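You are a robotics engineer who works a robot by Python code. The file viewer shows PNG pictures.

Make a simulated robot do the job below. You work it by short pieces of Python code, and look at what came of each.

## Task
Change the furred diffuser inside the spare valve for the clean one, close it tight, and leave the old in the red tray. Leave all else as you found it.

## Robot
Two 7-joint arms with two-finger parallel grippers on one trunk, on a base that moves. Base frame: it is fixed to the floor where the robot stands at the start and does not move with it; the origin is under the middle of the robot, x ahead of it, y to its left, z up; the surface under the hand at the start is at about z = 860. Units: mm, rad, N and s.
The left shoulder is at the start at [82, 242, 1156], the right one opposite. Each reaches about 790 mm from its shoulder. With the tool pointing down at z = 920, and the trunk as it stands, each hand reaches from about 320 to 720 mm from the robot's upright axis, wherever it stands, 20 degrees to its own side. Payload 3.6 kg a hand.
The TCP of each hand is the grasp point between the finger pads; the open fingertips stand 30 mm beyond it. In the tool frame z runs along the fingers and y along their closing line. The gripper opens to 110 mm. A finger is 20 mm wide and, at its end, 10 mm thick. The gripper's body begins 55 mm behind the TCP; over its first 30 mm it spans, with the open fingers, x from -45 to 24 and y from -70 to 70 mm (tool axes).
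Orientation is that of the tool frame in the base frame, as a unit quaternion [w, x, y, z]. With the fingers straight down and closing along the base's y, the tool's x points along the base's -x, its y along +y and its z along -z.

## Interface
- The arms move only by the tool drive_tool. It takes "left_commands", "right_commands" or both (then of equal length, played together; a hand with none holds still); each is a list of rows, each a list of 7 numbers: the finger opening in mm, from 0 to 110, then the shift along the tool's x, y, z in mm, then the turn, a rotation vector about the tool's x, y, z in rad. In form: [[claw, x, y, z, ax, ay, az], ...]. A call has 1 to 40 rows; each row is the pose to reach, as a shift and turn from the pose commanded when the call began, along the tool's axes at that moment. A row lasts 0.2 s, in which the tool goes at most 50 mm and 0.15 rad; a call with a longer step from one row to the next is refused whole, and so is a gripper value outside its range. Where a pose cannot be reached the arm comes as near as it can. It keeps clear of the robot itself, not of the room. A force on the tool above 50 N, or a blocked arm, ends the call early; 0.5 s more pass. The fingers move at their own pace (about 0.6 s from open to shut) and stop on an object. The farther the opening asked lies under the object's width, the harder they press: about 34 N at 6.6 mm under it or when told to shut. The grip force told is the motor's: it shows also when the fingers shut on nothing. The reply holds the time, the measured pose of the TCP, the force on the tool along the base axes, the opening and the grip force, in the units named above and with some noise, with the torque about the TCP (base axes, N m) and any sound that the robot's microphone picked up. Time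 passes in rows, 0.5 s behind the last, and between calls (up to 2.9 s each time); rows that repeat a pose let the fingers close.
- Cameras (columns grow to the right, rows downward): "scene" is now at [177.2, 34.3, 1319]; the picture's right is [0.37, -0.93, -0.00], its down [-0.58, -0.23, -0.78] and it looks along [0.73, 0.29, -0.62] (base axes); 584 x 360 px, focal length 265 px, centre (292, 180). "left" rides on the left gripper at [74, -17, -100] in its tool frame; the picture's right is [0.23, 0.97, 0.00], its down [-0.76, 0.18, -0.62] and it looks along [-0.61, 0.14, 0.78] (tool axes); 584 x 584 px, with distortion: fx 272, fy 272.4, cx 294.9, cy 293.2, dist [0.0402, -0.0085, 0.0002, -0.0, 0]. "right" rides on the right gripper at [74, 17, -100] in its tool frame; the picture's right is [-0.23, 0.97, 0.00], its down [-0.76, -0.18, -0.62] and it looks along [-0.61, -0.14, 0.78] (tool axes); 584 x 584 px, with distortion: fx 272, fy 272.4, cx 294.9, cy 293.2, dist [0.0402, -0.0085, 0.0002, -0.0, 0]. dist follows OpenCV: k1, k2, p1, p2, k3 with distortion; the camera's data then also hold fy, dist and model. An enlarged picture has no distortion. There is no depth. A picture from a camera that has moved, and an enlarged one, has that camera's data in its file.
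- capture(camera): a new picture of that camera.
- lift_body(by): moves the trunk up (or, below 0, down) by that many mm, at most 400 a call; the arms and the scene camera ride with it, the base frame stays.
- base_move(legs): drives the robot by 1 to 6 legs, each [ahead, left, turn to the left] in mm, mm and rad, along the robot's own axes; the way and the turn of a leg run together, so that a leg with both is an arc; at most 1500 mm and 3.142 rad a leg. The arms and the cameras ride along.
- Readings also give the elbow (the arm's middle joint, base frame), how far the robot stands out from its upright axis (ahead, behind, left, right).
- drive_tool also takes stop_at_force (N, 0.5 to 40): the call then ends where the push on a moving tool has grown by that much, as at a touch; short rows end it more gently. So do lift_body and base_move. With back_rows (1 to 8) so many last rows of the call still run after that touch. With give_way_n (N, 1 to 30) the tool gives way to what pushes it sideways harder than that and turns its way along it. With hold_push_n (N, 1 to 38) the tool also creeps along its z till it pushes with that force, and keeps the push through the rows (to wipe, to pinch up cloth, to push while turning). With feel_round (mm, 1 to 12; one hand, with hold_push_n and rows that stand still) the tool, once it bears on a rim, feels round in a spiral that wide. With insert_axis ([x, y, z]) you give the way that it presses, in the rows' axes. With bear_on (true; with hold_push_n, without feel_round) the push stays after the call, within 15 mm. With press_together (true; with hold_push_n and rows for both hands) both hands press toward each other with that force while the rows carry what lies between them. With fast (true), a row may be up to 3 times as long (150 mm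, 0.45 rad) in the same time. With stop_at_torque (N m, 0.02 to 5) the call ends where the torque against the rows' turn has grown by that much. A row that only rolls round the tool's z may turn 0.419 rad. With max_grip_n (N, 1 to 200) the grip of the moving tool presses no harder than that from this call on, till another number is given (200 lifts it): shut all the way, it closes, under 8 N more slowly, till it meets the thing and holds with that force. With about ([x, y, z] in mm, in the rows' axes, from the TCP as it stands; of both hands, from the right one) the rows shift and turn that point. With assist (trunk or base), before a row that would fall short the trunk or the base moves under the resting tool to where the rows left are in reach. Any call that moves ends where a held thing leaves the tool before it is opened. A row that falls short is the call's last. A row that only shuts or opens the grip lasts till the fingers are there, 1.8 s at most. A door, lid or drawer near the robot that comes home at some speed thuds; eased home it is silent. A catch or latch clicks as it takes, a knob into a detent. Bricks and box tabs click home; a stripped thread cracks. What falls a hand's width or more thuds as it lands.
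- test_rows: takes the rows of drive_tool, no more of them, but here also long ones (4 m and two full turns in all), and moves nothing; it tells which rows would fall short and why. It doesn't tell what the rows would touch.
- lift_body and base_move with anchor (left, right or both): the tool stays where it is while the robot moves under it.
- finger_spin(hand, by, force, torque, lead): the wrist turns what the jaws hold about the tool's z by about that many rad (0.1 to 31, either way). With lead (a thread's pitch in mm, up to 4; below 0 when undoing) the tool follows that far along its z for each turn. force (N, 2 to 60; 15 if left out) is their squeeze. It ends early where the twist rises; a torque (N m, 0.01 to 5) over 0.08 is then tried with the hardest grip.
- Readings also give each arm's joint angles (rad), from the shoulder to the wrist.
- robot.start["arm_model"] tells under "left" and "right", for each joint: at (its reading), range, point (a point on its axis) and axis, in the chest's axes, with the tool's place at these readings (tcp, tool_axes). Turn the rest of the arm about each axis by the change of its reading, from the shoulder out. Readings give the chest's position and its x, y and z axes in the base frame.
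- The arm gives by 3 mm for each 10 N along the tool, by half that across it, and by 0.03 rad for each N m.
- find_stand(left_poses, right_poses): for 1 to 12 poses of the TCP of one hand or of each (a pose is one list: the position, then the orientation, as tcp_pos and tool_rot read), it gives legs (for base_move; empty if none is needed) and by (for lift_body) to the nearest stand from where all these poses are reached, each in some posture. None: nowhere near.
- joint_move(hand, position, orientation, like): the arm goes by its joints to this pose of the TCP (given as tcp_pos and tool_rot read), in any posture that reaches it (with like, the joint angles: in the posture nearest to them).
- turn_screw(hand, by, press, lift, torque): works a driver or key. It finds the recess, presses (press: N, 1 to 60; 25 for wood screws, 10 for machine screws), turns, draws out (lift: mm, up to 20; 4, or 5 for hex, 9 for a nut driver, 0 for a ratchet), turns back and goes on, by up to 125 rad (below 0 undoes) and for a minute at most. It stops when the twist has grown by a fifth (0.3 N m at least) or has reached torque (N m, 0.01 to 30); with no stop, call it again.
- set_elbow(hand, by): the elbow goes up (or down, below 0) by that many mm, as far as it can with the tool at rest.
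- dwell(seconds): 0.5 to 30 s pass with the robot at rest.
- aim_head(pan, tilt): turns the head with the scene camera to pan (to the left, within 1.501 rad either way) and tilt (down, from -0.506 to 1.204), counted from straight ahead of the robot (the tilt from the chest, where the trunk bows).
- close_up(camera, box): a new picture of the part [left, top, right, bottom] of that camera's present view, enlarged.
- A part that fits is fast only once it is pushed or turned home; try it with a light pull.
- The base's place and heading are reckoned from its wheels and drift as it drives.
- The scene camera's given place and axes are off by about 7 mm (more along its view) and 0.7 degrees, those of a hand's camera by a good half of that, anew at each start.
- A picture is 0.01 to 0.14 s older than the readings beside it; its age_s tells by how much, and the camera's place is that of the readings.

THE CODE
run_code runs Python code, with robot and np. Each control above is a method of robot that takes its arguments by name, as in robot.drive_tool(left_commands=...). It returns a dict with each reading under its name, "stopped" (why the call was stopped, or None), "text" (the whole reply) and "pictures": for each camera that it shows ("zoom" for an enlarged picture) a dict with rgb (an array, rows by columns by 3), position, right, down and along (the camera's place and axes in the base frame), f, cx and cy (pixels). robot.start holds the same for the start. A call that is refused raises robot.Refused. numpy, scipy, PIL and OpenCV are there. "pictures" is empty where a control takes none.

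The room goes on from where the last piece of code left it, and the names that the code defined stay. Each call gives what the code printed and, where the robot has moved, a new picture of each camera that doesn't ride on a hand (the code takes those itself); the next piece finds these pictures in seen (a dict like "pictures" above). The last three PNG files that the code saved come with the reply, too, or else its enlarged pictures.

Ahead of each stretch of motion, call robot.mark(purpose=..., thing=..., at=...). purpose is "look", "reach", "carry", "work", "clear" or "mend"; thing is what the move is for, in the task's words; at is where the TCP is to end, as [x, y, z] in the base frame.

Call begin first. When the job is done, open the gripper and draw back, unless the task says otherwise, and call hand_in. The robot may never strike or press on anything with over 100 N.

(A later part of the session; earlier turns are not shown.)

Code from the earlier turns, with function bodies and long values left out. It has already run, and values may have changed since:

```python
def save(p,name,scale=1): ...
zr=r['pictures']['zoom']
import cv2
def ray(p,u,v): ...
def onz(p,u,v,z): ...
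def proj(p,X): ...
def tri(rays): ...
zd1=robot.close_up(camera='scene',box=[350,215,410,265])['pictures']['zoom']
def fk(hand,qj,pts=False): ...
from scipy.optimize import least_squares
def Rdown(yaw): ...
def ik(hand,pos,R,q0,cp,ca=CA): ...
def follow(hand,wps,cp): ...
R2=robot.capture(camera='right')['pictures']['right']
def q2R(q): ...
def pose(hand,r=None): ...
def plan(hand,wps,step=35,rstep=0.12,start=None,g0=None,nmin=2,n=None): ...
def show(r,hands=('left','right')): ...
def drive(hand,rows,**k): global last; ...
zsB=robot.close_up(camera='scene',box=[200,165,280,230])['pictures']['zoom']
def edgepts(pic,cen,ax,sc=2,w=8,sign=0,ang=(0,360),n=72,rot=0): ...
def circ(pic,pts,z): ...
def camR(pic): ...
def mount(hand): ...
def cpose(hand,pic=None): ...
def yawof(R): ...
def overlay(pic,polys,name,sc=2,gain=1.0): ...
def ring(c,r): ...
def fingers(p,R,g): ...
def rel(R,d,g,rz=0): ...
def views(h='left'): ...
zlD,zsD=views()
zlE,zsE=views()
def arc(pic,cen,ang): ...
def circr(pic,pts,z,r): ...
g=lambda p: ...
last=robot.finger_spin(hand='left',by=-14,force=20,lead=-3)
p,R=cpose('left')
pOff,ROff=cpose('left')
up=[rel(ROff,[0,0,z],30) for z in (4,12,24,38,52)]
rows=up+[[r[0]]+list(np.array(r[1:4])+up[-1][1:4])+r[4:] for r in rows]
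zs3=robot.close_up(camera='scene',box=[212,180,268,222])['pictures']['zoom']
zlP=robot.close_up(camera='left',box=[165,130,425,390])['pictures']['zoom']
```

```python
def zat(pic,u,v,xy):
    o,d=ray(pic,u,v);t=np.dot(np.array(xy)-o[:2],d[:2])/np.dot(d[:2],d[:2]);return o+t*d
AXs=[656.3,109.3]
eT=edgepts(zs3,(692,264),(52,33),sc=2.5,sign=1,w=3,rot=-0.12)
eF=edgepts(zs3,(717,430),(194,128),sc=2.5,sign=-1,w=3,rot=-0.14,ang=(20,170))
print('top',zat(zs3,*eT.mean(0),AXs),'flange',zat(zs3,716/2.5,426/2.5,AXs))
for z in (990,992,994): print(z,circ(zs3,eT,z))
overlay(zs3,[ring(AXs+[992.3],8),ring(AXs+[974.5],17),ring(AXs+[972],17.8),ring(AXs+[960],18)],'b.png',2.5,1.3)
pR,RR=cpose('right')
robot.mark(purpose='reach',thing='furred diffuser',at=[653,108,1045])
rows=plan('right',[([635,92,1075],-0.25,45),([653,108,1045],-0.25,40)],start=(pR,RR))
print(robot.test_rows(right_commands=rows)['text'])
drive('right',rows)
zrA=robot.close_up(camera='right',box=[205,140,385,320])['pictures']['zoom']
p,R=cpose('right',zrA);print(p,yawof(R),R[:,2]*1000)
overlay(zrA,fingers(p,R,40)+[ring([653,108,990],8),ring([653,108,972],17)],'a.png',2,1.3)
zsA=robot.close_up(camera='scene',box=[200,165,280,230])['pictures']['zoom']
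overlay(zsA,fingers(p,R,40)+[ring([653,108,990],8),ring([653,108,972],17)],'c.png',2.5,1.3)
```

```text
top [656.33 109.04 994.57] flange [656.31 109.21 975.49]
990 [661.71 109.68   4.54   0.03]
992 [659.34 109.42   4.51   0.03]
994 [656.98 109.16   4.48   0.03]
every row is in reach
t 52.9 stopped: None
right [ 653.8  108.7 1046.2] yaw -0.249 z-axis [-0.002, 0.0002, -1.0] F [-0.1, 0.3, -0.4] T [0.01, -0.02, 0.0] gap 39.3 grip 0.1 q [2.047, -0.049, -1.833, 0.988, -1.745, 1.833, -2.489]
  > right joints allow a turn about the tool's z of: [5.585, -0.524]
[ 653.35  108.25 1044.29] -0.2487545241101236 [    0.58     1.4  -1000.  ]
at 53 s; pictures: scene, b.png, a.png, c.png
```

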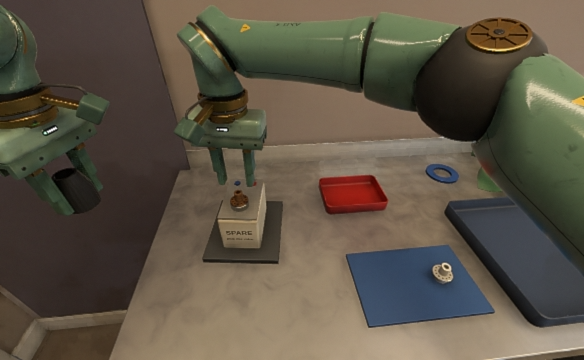

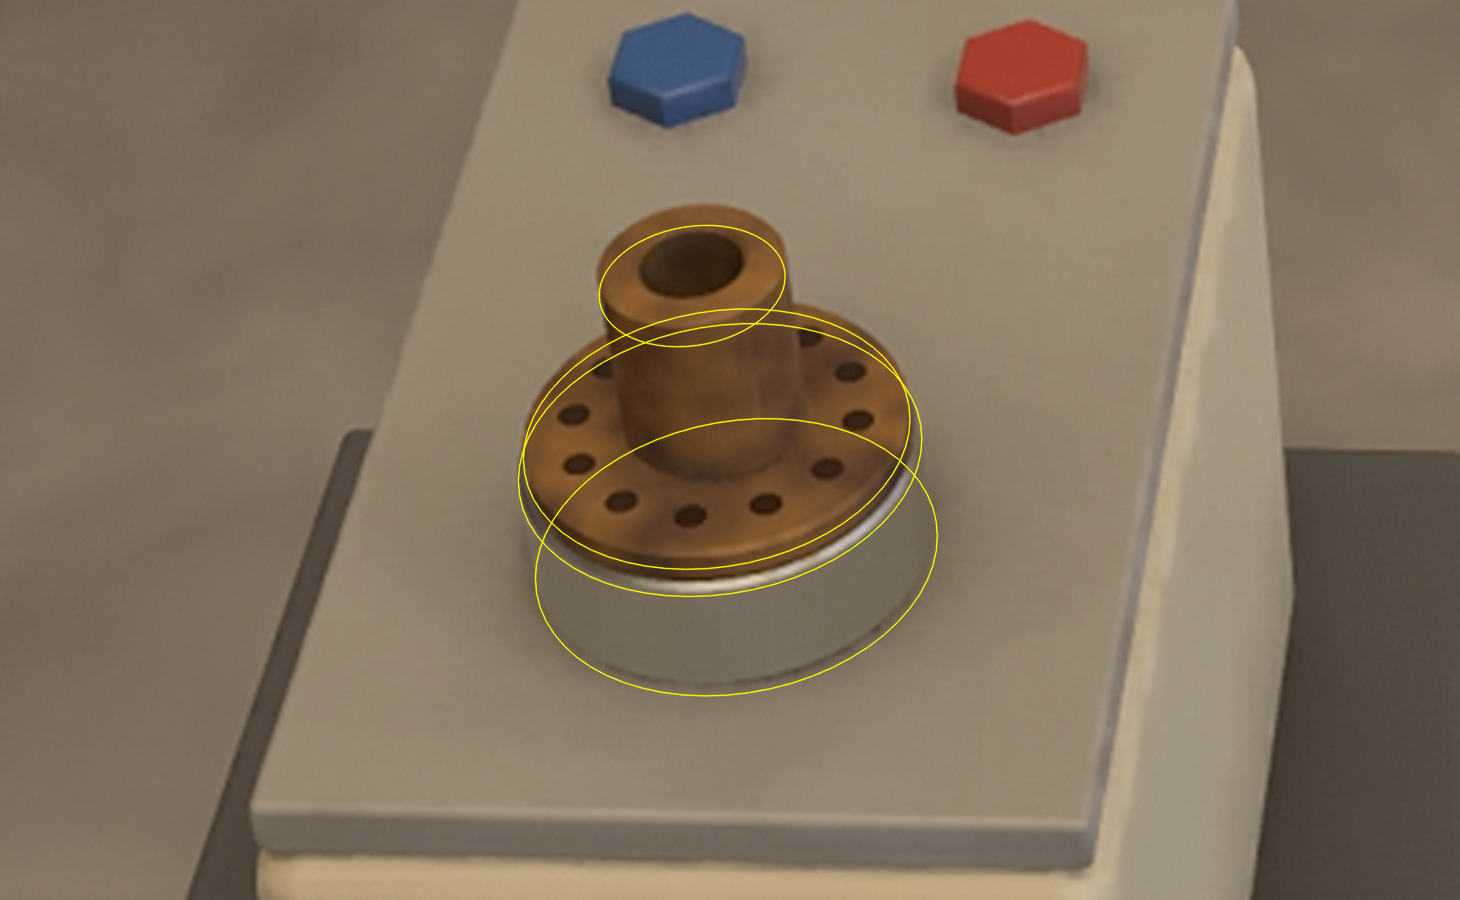

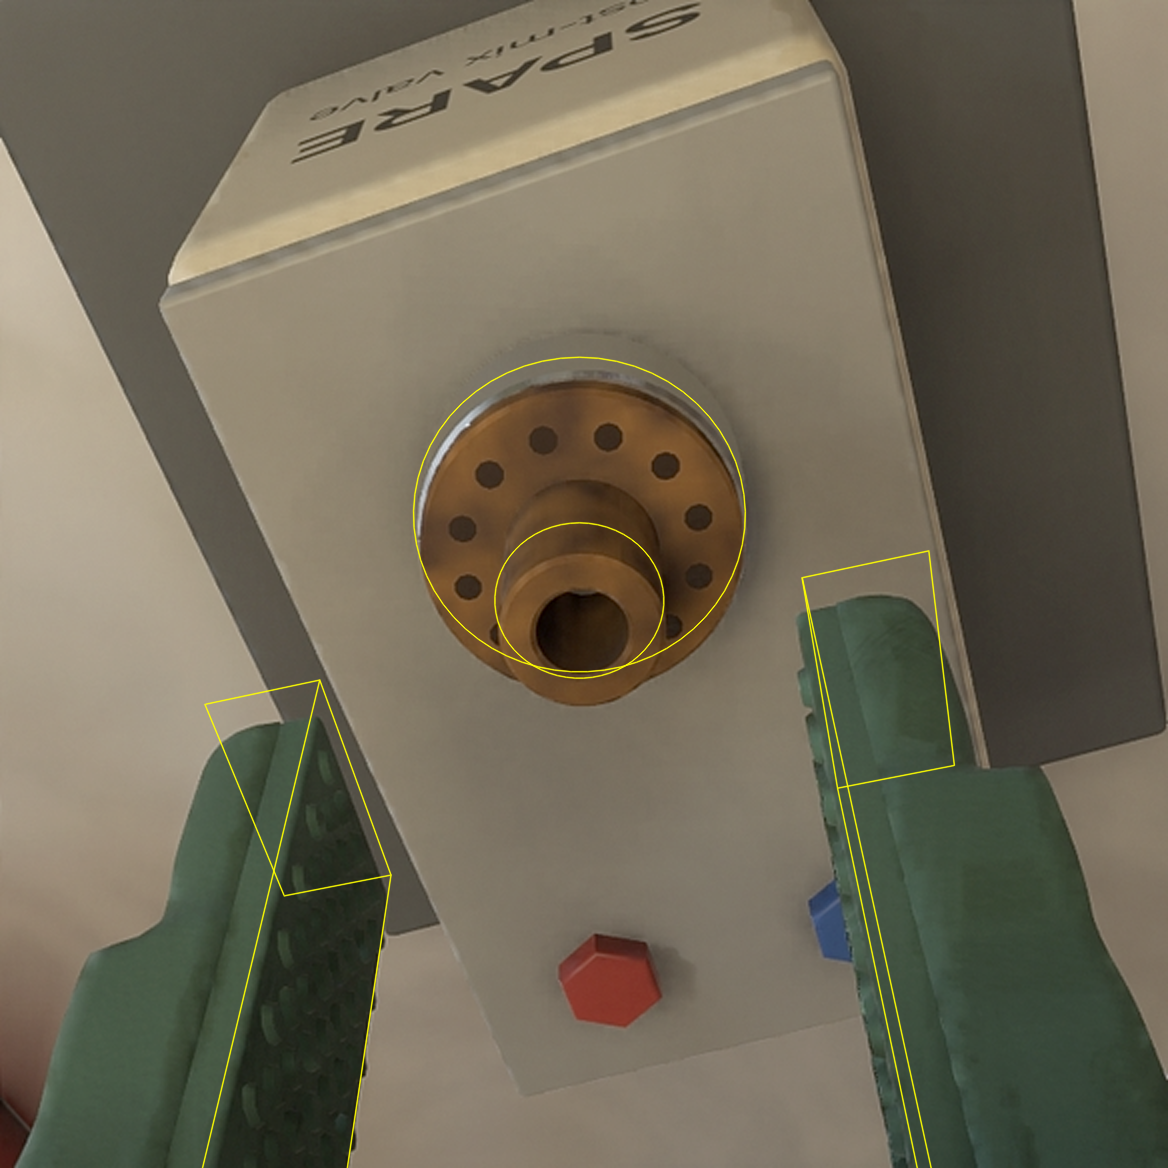

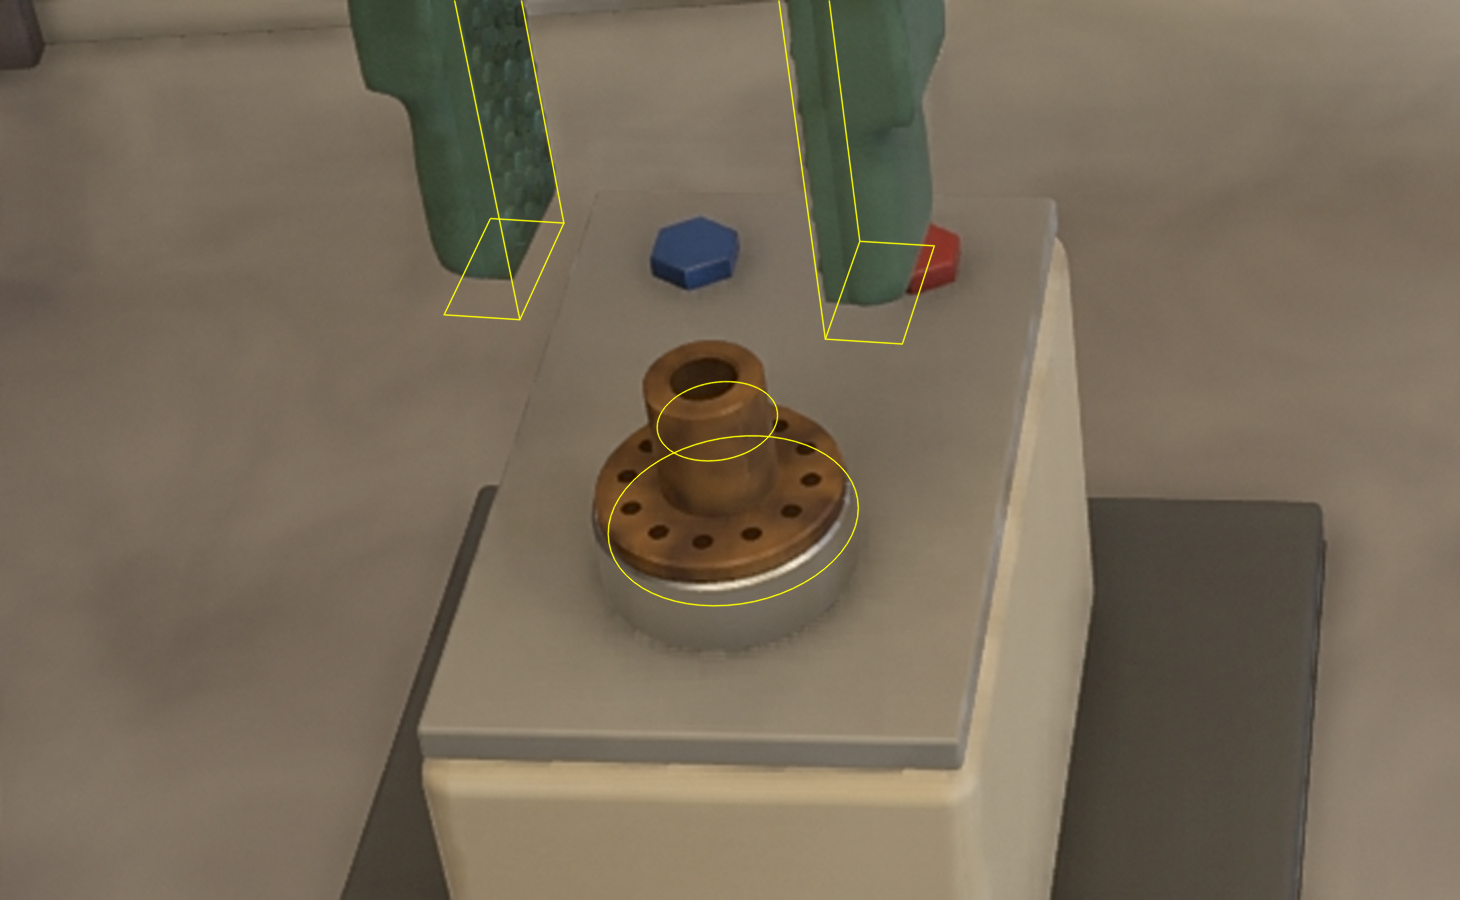

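```python
robot.mark(purpose='reach',thing='furred diffuser',at=[653.2,108.5,1005])
rows=plan('right',[([653.2,108.5,1005],-0.25,26)],start=(p,R),g0=40,step=14)
rows+= [[0]+rows[-1][1:]]*3
drive('right',rows)
zrB=robot.close_up(camera='right',box=[205,180,385,360])['pictures']['zoom']
pD,RD=cpose('right',zrB);print(pD,yawof(RD),RD[:,2]*1000)
save(zrB,'a.png',2)
zsB2=robot.close_up(camera='scene',box=[212,180,268,222])['pictures']['zoom'];save(zsB2,'c.png',2.5)
```

```text
t 55.0 stopped: None
right [ 651.8  110.  1006.9] yaw -0.247 z-axis [-0.006, 0.0007, -1.0] F [0.8, 0.2, 0.0] T [-0.01, -0.02, 0.0] gap 14.9 grip 33.8 q [1.979, -0.044, -1.843, 1.023, -1.766, 1.759, -2.426]
  > left_mean force: [0.1, 0.24, -0.13]
  > right_mean force: [-0.2, -0.33, -0.01]
  > right joints allow a turn about the tool's z of: [5.585, -0.524]
[ 652.71  109.94 1006.84] -0.24807415831991544 [  -3.02   -1.15 -999.99]
at 55 s; pictures: scene, a.png, c.png
```

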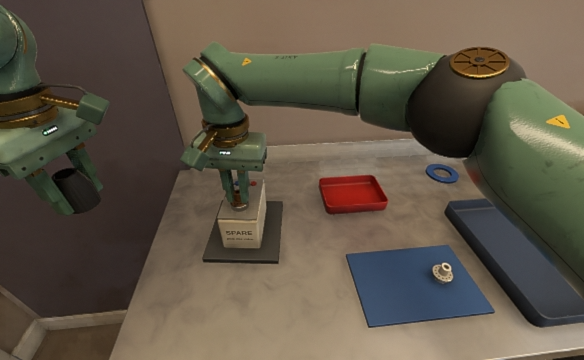

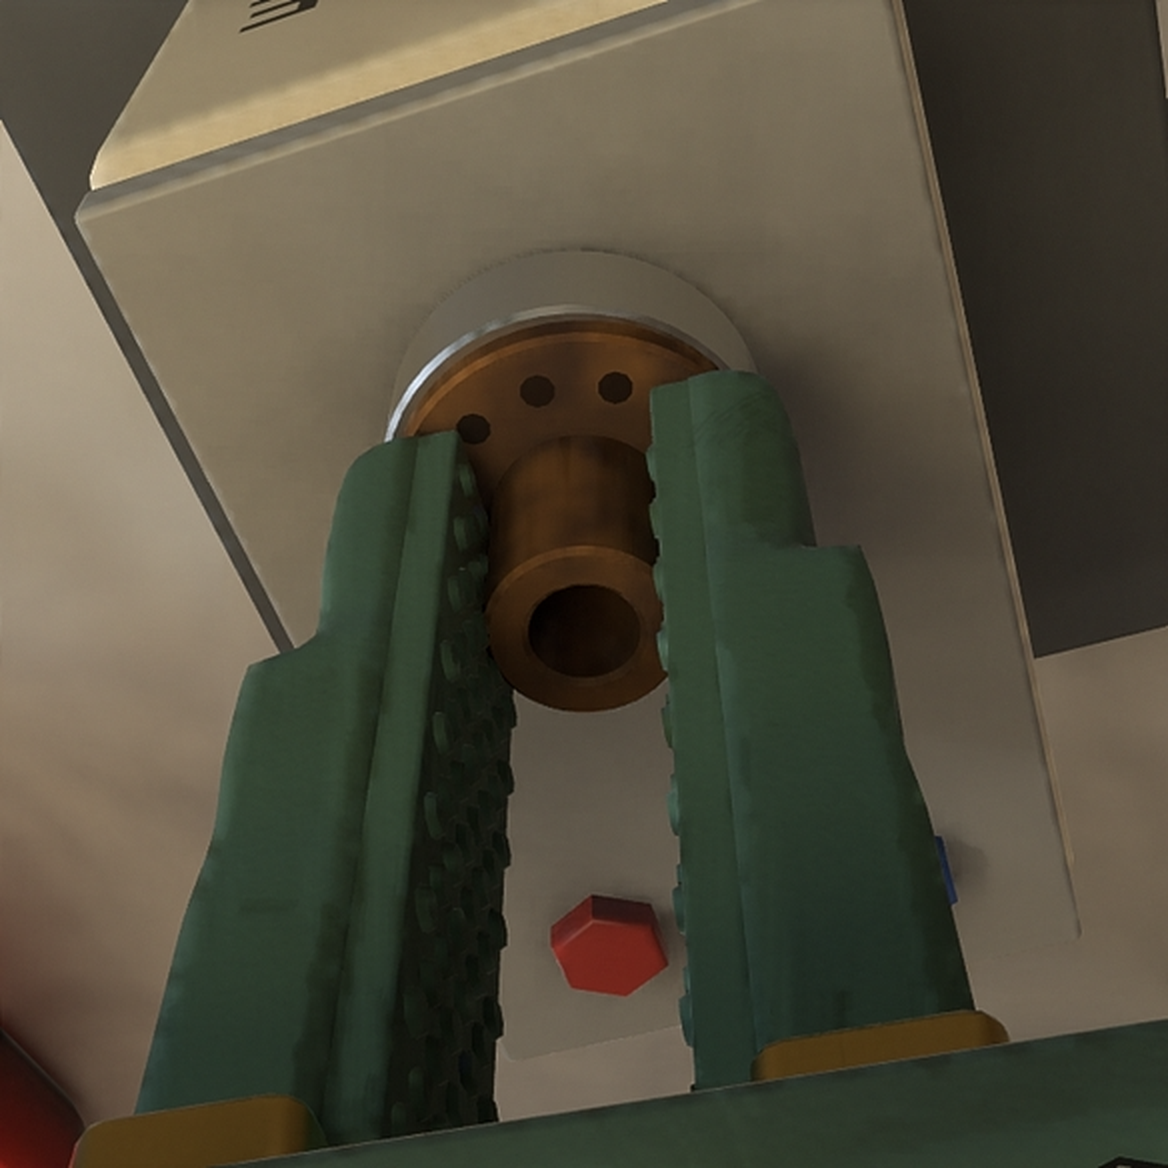

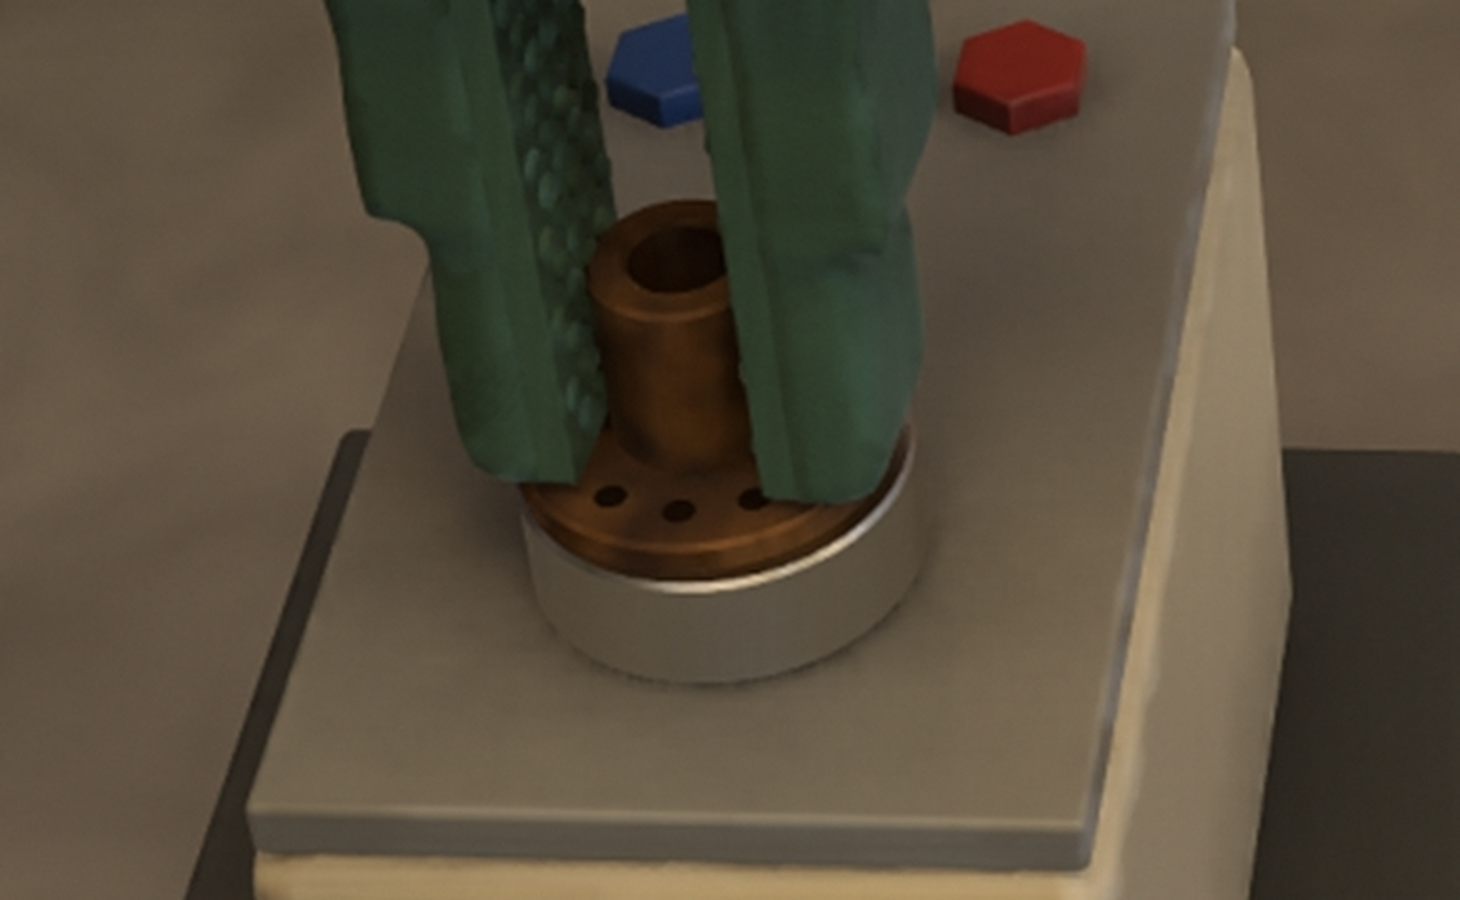

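```python
robot.mark(purpose='work',thing='furred diffuser',at=[653,110,1042])
drive('right',[rel(RD,[0,0,z],0) for z in (3,7,12,17,22,27,32,36)],stop_at_force=20)
zrC=robot.close_up(camera='right',box=[205,180,385,360])['pictures']['zoom']
p,R=cpose('right',zrC);print(p,yawof(R),R[:,2]*1000)
save(zrC,'a.png',2)
zs4=robot.close_up(camera='scene',box=[207,172,273,222])['pictures']['zoom'];save(zs4,'c.png',2.5)
```

```text
t 57.0 stopped: None
right [ 653.2  108.9 1043.4] yaw -0.247 z-axis [-0.006, 0.0007, -1.0] F [0.1, 0.6, -1.1] T [0.02, 0.01, -0.02] gap 14.9 grip 34.3 q [2.047, -0.054, -1.838, 0.986, -1.74, 1.831, -2.485]
  > right joints allow a turn about the tool's z of: [5.585, -0.524]
[ 653.84  107.86 1044.01] -0.24714319254827768 [  -4.06    0.37 -999.99]
at 57 s; pictures: scene, a.png, c.png
```

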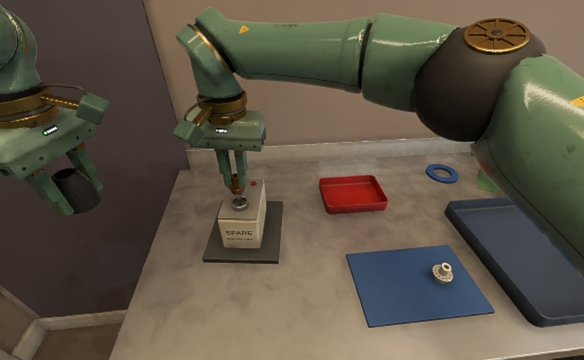

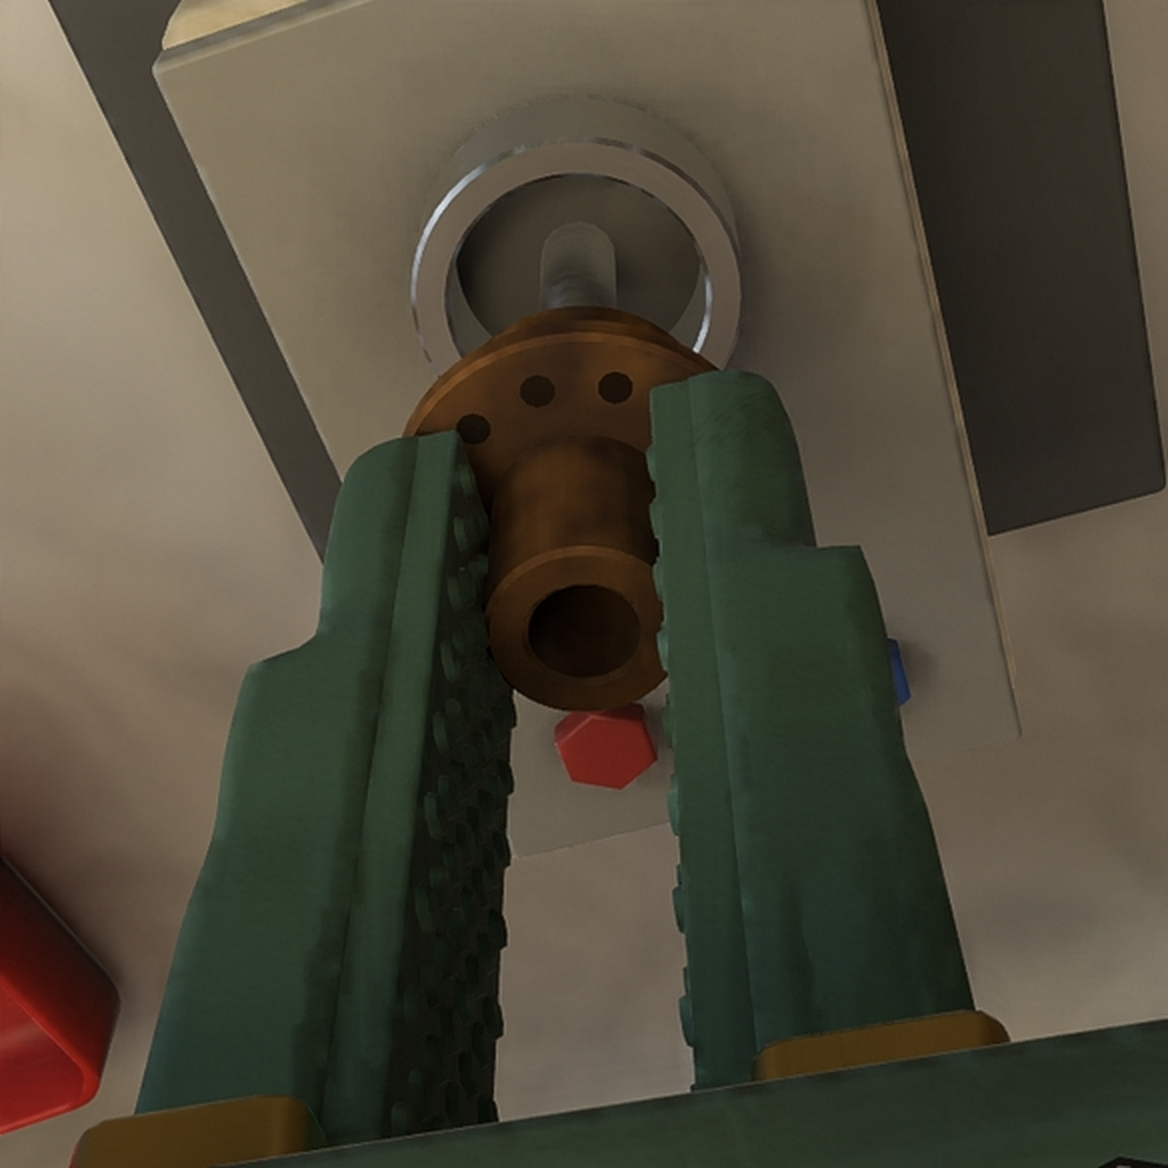

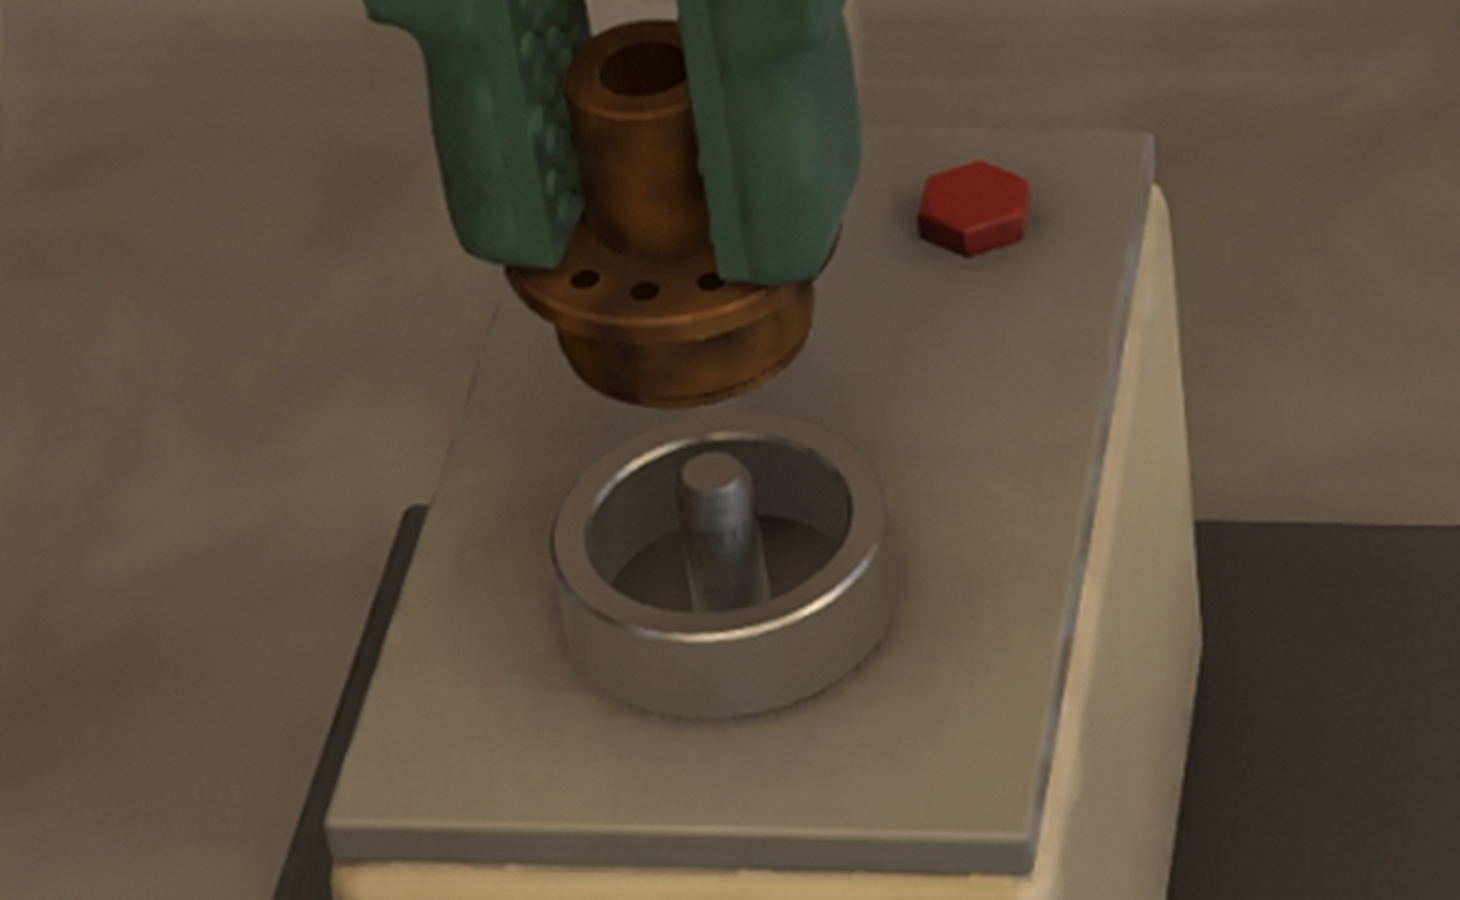

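```python
pC,RC=p,R
rows=plan('right',[([685,10,1035],-0.33,0),([732,-140,975],-0.48,0),([737,-158,924],-0.5,0)],start=(p,R),g0=0)
print(robot.test_rows(right_commands=rows+[[0]+list(np.array(rows[-1][1:4])+[0,0,20])+rows[-1][4:]])['text'])
robot.mark(purpose='carry',thing='furred diffuser',at=[737,-158,911])
drive('right',rows)
drive('right',[[0,0,0,z,0,0,0] for z in (4,7,9.5,12,14,16,18,20,22)],stop_at_force=3)
zt=robot.close_up(camera='scene',box=[305,160,400,222])['pictures']['zoom']; save(zt,'b.png',2)
a=robot.close_up(camera='right',box=[165,130,425,390])['pictures']['zoom']; save(a,'a.png',1.5);print(cpose('right',a)[0])
```

```text
every row is in reach
t 60.0 stopped: None
right [ 733.8 -161.   922.7] yaw -0.505 z-axis [0.0053, -0.0034, -1.0] F [0.4, -0.5, -0.5] T [-0.01, -0.01, -0.01] gap 14.9 grip 34.0 q [1.831, 0.415, -1.953, 0.932, -1.773, 1.599, -2.644]
  > right joints allow a turn about the tool's z of: [5.76, -0.349]
t 61.8 stopped: stopped in row 7 (right hand): the force on the tool changed by as much as was asked; the commanded pose now lies on the row's line, as far along as the tool got
right [ 736.6 -157.6  911. ] yaw -0.505 z-axis [0.0053, -0.0034, -1.0] F [0.1, 0.0, 2.1] T [-0.01, 0.02, -0.03] gap 14.9 grip 34.0 q [1.806, 0.401, -1.951, 0.909, -1.773, 1.578, -2.641]
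  > right joints allow a turn about the tool's z of: [5.76, -0.349]
  > stopped in row 7 (right hand): the force on the tool changed by as much as was asked; the commanded pose now lies on the row's line, as far along as the tool got
[ 735.39 -156.81  909.86]
at 62 s; pictures: scene, b.png, a.png
```

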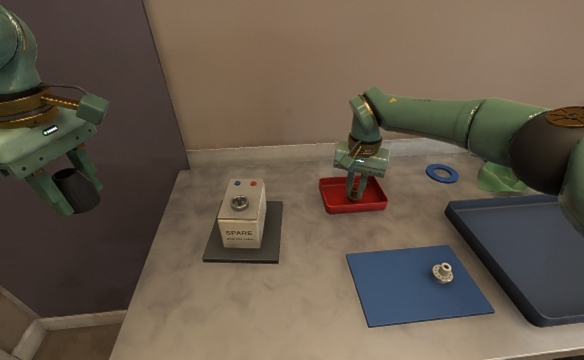

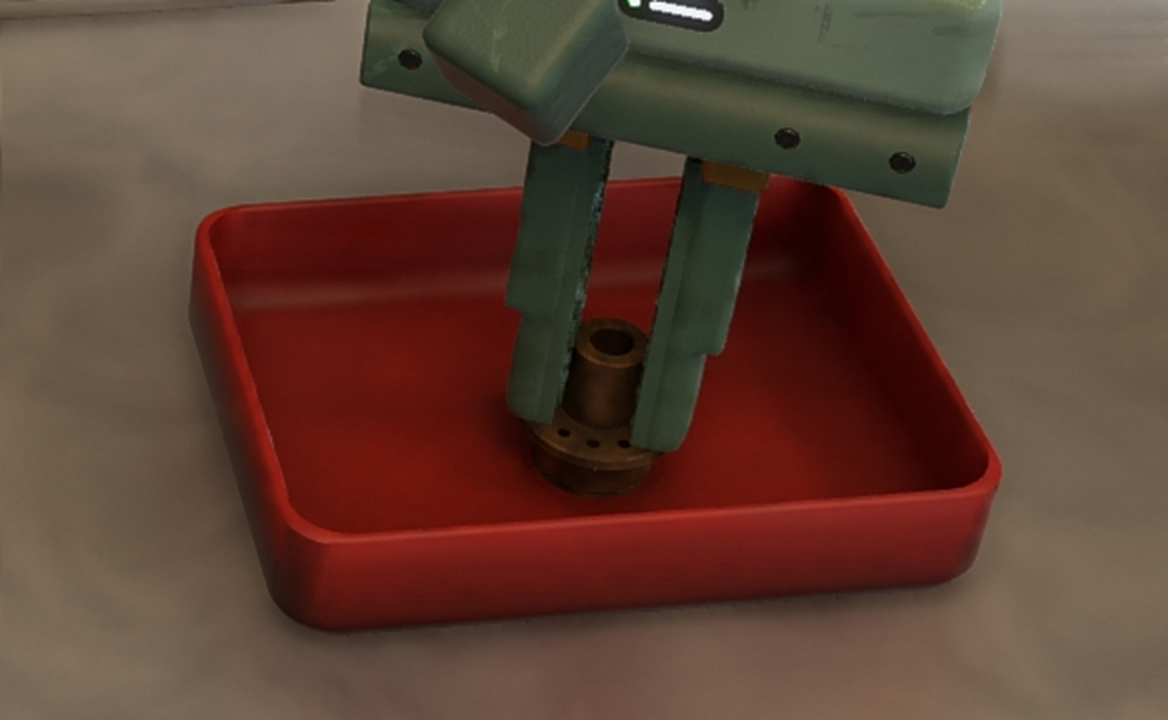

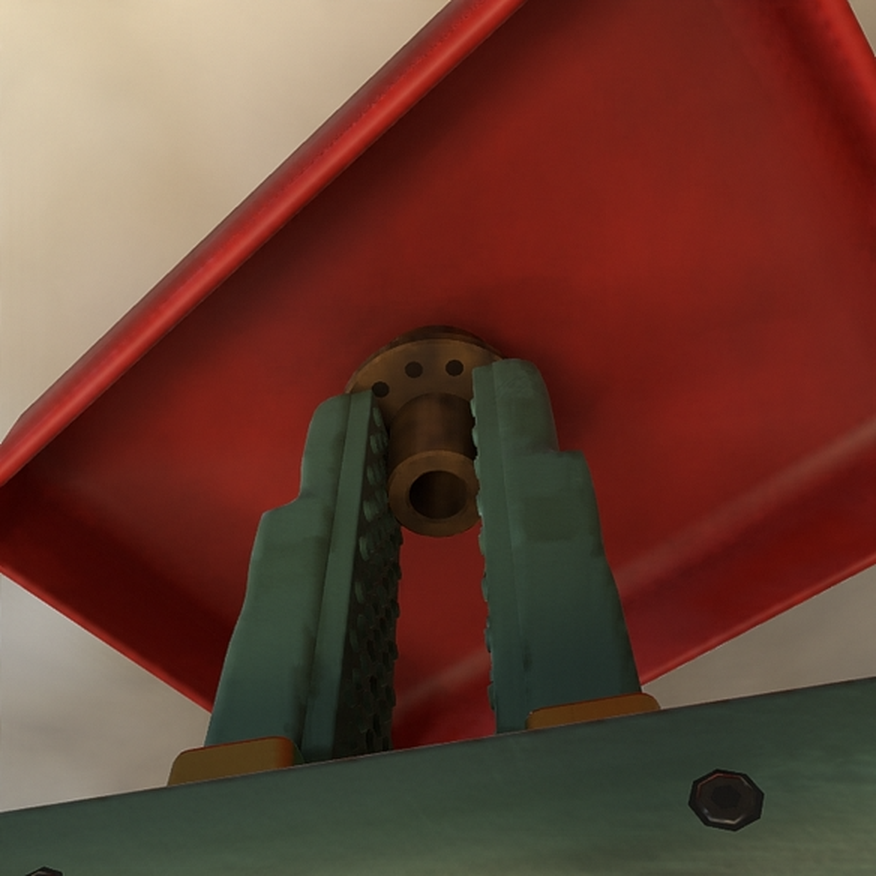

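```python
p,R=cpose('right')
old_s=zat(zt,611/2,342/2,[736+3.3,-157]);print('old top as the scene camera sees it',old_s)
c1=onz(zd1,627/2,262/2,old_s[2]);c2=onz(zr,401/1.5,495/1.5,894);c3=onz(R2,199/1.5,346/1.5,894);print(c1,c2,c3)
c=(c1-[3.3,0,0]+c2+c3)/3
robot.mark(purpose='clear',thing='furred diffuser',at=[736,-157,945])
up=[rel(R,[0,0,0],26),rel(R,[0,0,0],34),rel(R,[0,0,12],36),rel(R,[0,0,35],38)]
drive('right',up)
p,R=cpose('right')
robot.mark(purpose='reach',thing='clean diffuser',at=[c[0],c[1],945])
drive('right',plan('right',[([660,-190,965],-0.42,40),([c[0],c[1],945],-0.25,40)],start=(p,R),g0=38))
zrN=robot.close_up(camera='right',box=[205,140,385,320])['pictures']['zoom']
p,R=cpose('right',zrN);print(p,yawof(R),R[:,2]*1000)
save(zrN,'a.png',2)
zsN=robot.close_up(camera='scene',box=[405,235,495,295])['pictures']['zoom']
overlay(zsN,fingers(p,R,40),'c.png',2.5,1.3)
```

```text
old top as the scene camera sees it [ 737.46 -160.74  897.83]
[ 506.77 -251.4   897.83] [ 513.99 -251.13  894.  ] [ 510.85 -255.19  894.  ]
t 63.7 stopped: None
right [ 736.  -157.9  945.9] yaw -0.505 z-axis [0.0034, -0.0029, -1.0] F [0.5, -0.4, 1.1] T [-0.01, 0.01, -0.02] gap 38.1 grip 0.0 q [1.878, 0.408, -1.958, 0.93, -1.768, 1.649, -2.665]
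  > right joints allow a turn about the tool's z of: [5.76, -0.349]
t 66.2 stopped: None
right [ 510.7 -251.9  945.5] yaw -0.247 z-axis [0.0017, -0.0022, -1.0] F [1.0, 0.8, 0.2] T [0.04, 0.01, 0.03] gap 40.7 grip 0.1 q [2.126, 1.215, -2.087, 2.1, -2.032, 1.635, -2.538]
  > right joints allow a turn about the tool's z of: [5.585, -0.524]
[ 511.23 -252.18  946.16] -0.2480019159969659 [   4.15   -2.39 -999.99]
at 66 s; pictures: scene, a.png, c.png
```

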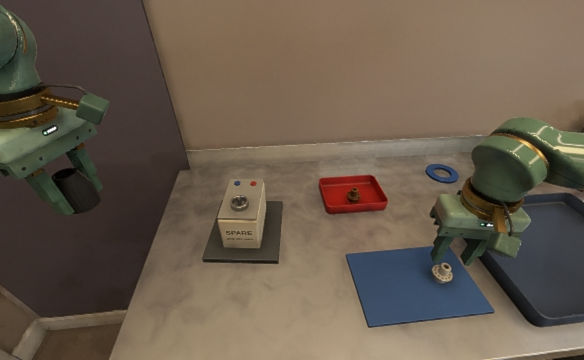

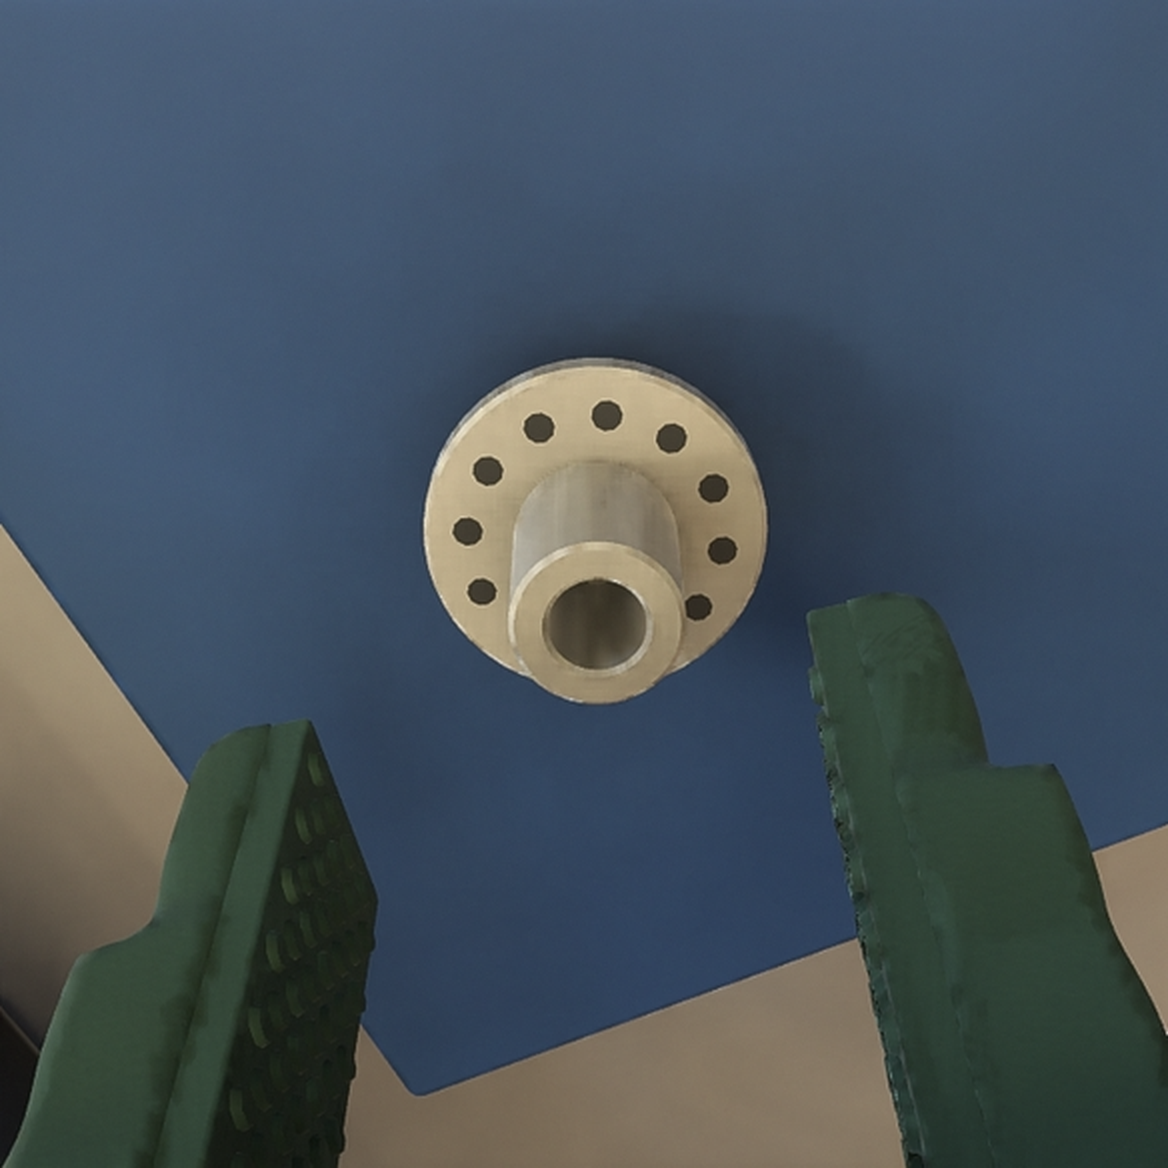

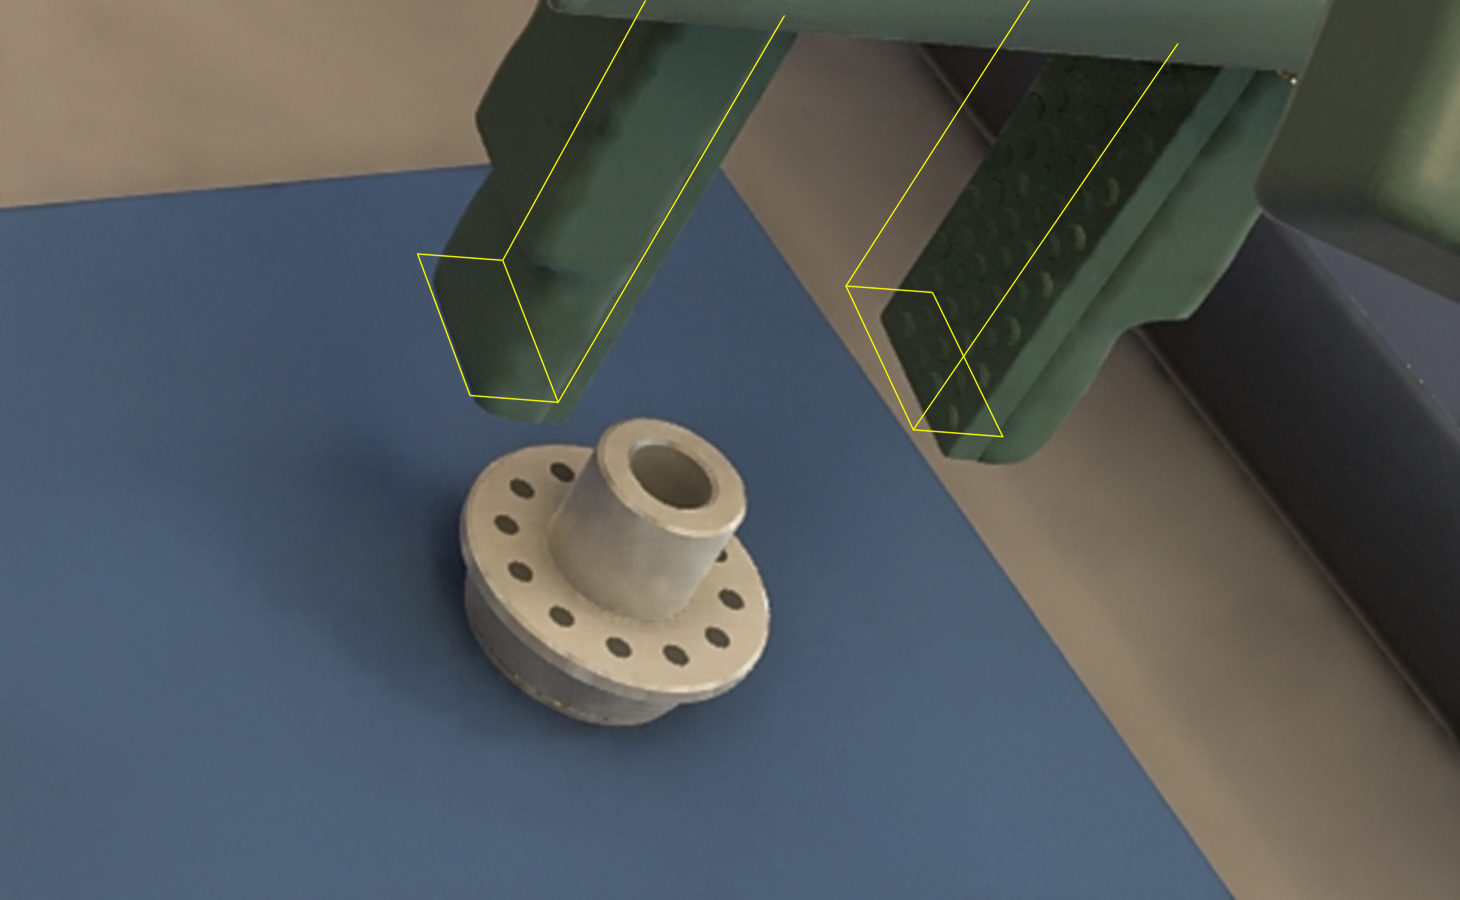

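```python
def toolpic(pic,hand):
    t,M=mount(hand);q=dict(pic);q['position']=t;q['right'],q['down'],q['along']=M.T;return q
def blob(pic,c,sc=2,r=11):
    g=np.asarray(pic['rgb'],float).mean(2);c=(np.array(c)+0.5)/sc-0.5
    yy,xx=np.mgrid[:g.shape[0],:g.shape[1]];m=(xx-c[0])**2+(yy-c[1])**2<r*r
    th=(np.percentile(g[m],10)+np.percentile(g[m],85))/2;k=m&(g<th);return np.array([xx[k].mean(),yy[k].mean()])
hA=np.array([blob(zrA,c) for c in ((468,587),(462,528),(489,474),(542,440),(608,437),(665,465),(698,517),(698,576))])
hN=np.array([blob(zrN,c) for c in ((481,591),(467,531),(487,470),(538,427),(606,415),(671,438),(713,488),(722,550))])
tA,tN,tB=toolpic(zrA,'right'),toolpic(zrN,'right'),toolpic(zrB,'right')
def byrad(tp,pts,r):
    c=circ(tp,pts,50);k=r/c[2];o=tp['position'];return o+k*(np.r_[c[:2],50]-o)
print('flange A',byrad(tA,hA,12.5),'flange N',byrad(tN,hN,12.5))
sA=edgepts(zrA,(582,632),(46,42),sign=1,w=3);sB=edgepts(zrB,(584,631),(56,46),sign=1,w=3);sN=edgepts(zrN,(597,624),(49,45),sign=1,w=3)
print('top A',byrad(tA,sA,4.5),'top B',byrad(tB,sB,4.5),'top N',byrad(tN,sN,4.5))
fA,fN=byrad(tA,hA,12.5),byrad(tN,hN,12.5)
print(circ(tA,sA,fA[2]-19),circ(tN,sN,fN[2]-19))
```

```text
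flange A [-2.86 -0.95 72.37] flange N [ 2.08  1.63 63.16]
top A [-3.68 -1.04 56.08] top B [-5.36 -1.24 15.45] top N [ 1.32  1.51 46.81]
[-2.34 -0.72  4.42  0.01] [2.63 1.79 4.42 0.02]
at 66 s; pictures: none, as the robot has not moved
```

```python
d=np.array([5.6,2.7,31.0]);tgt=p+R@d
robot.mark(purpose='reach',thing='clean diffuser',at=[float(a) for a in tgt])
rows=[[36,3,1.5,7,0,0,0],[32,5.2,2.5,18,0,0,0],[28,5.6,2.7,27,0,0,0],[25,*d,0,0,0]]+[[0,*d,0,0,0]]*3
drive('right',rows)
zrG=robot.close_up(camera='right',box=[205,180,385,360])['pictures']['zoom']
p,R=cpose('right',zrG);print(p,yawof(R),R[:,2]*1000)
save(zrG,'a.png',2)
```

```text
t 68.1 stopped: None
right [ 502.9 -249.4  913.9] yaw -0.247 z-axis [0.0002, 0.002, -1.0] F [-0.3, -0.1, 1.4] T [0.0, -0.01, 0.02] gap 14.2 grip 34.1 q [2.046, 1.211, -2.1, 2.112, -2.063, 1.553, -2.477]
  > left_mean force: [-0.21, -0.35, -0.57]
  > right_mean force: [-0.38, 0.1, 1.05]
  > right joints allow a turn about the tool's z of: [5.585, -0.524]
[ 504.17 -249.84  914.1 ] -0.2457830996495886 [    0.74     1.44 -1000.  ]
at 68 s; pictures: scene, a.png
```

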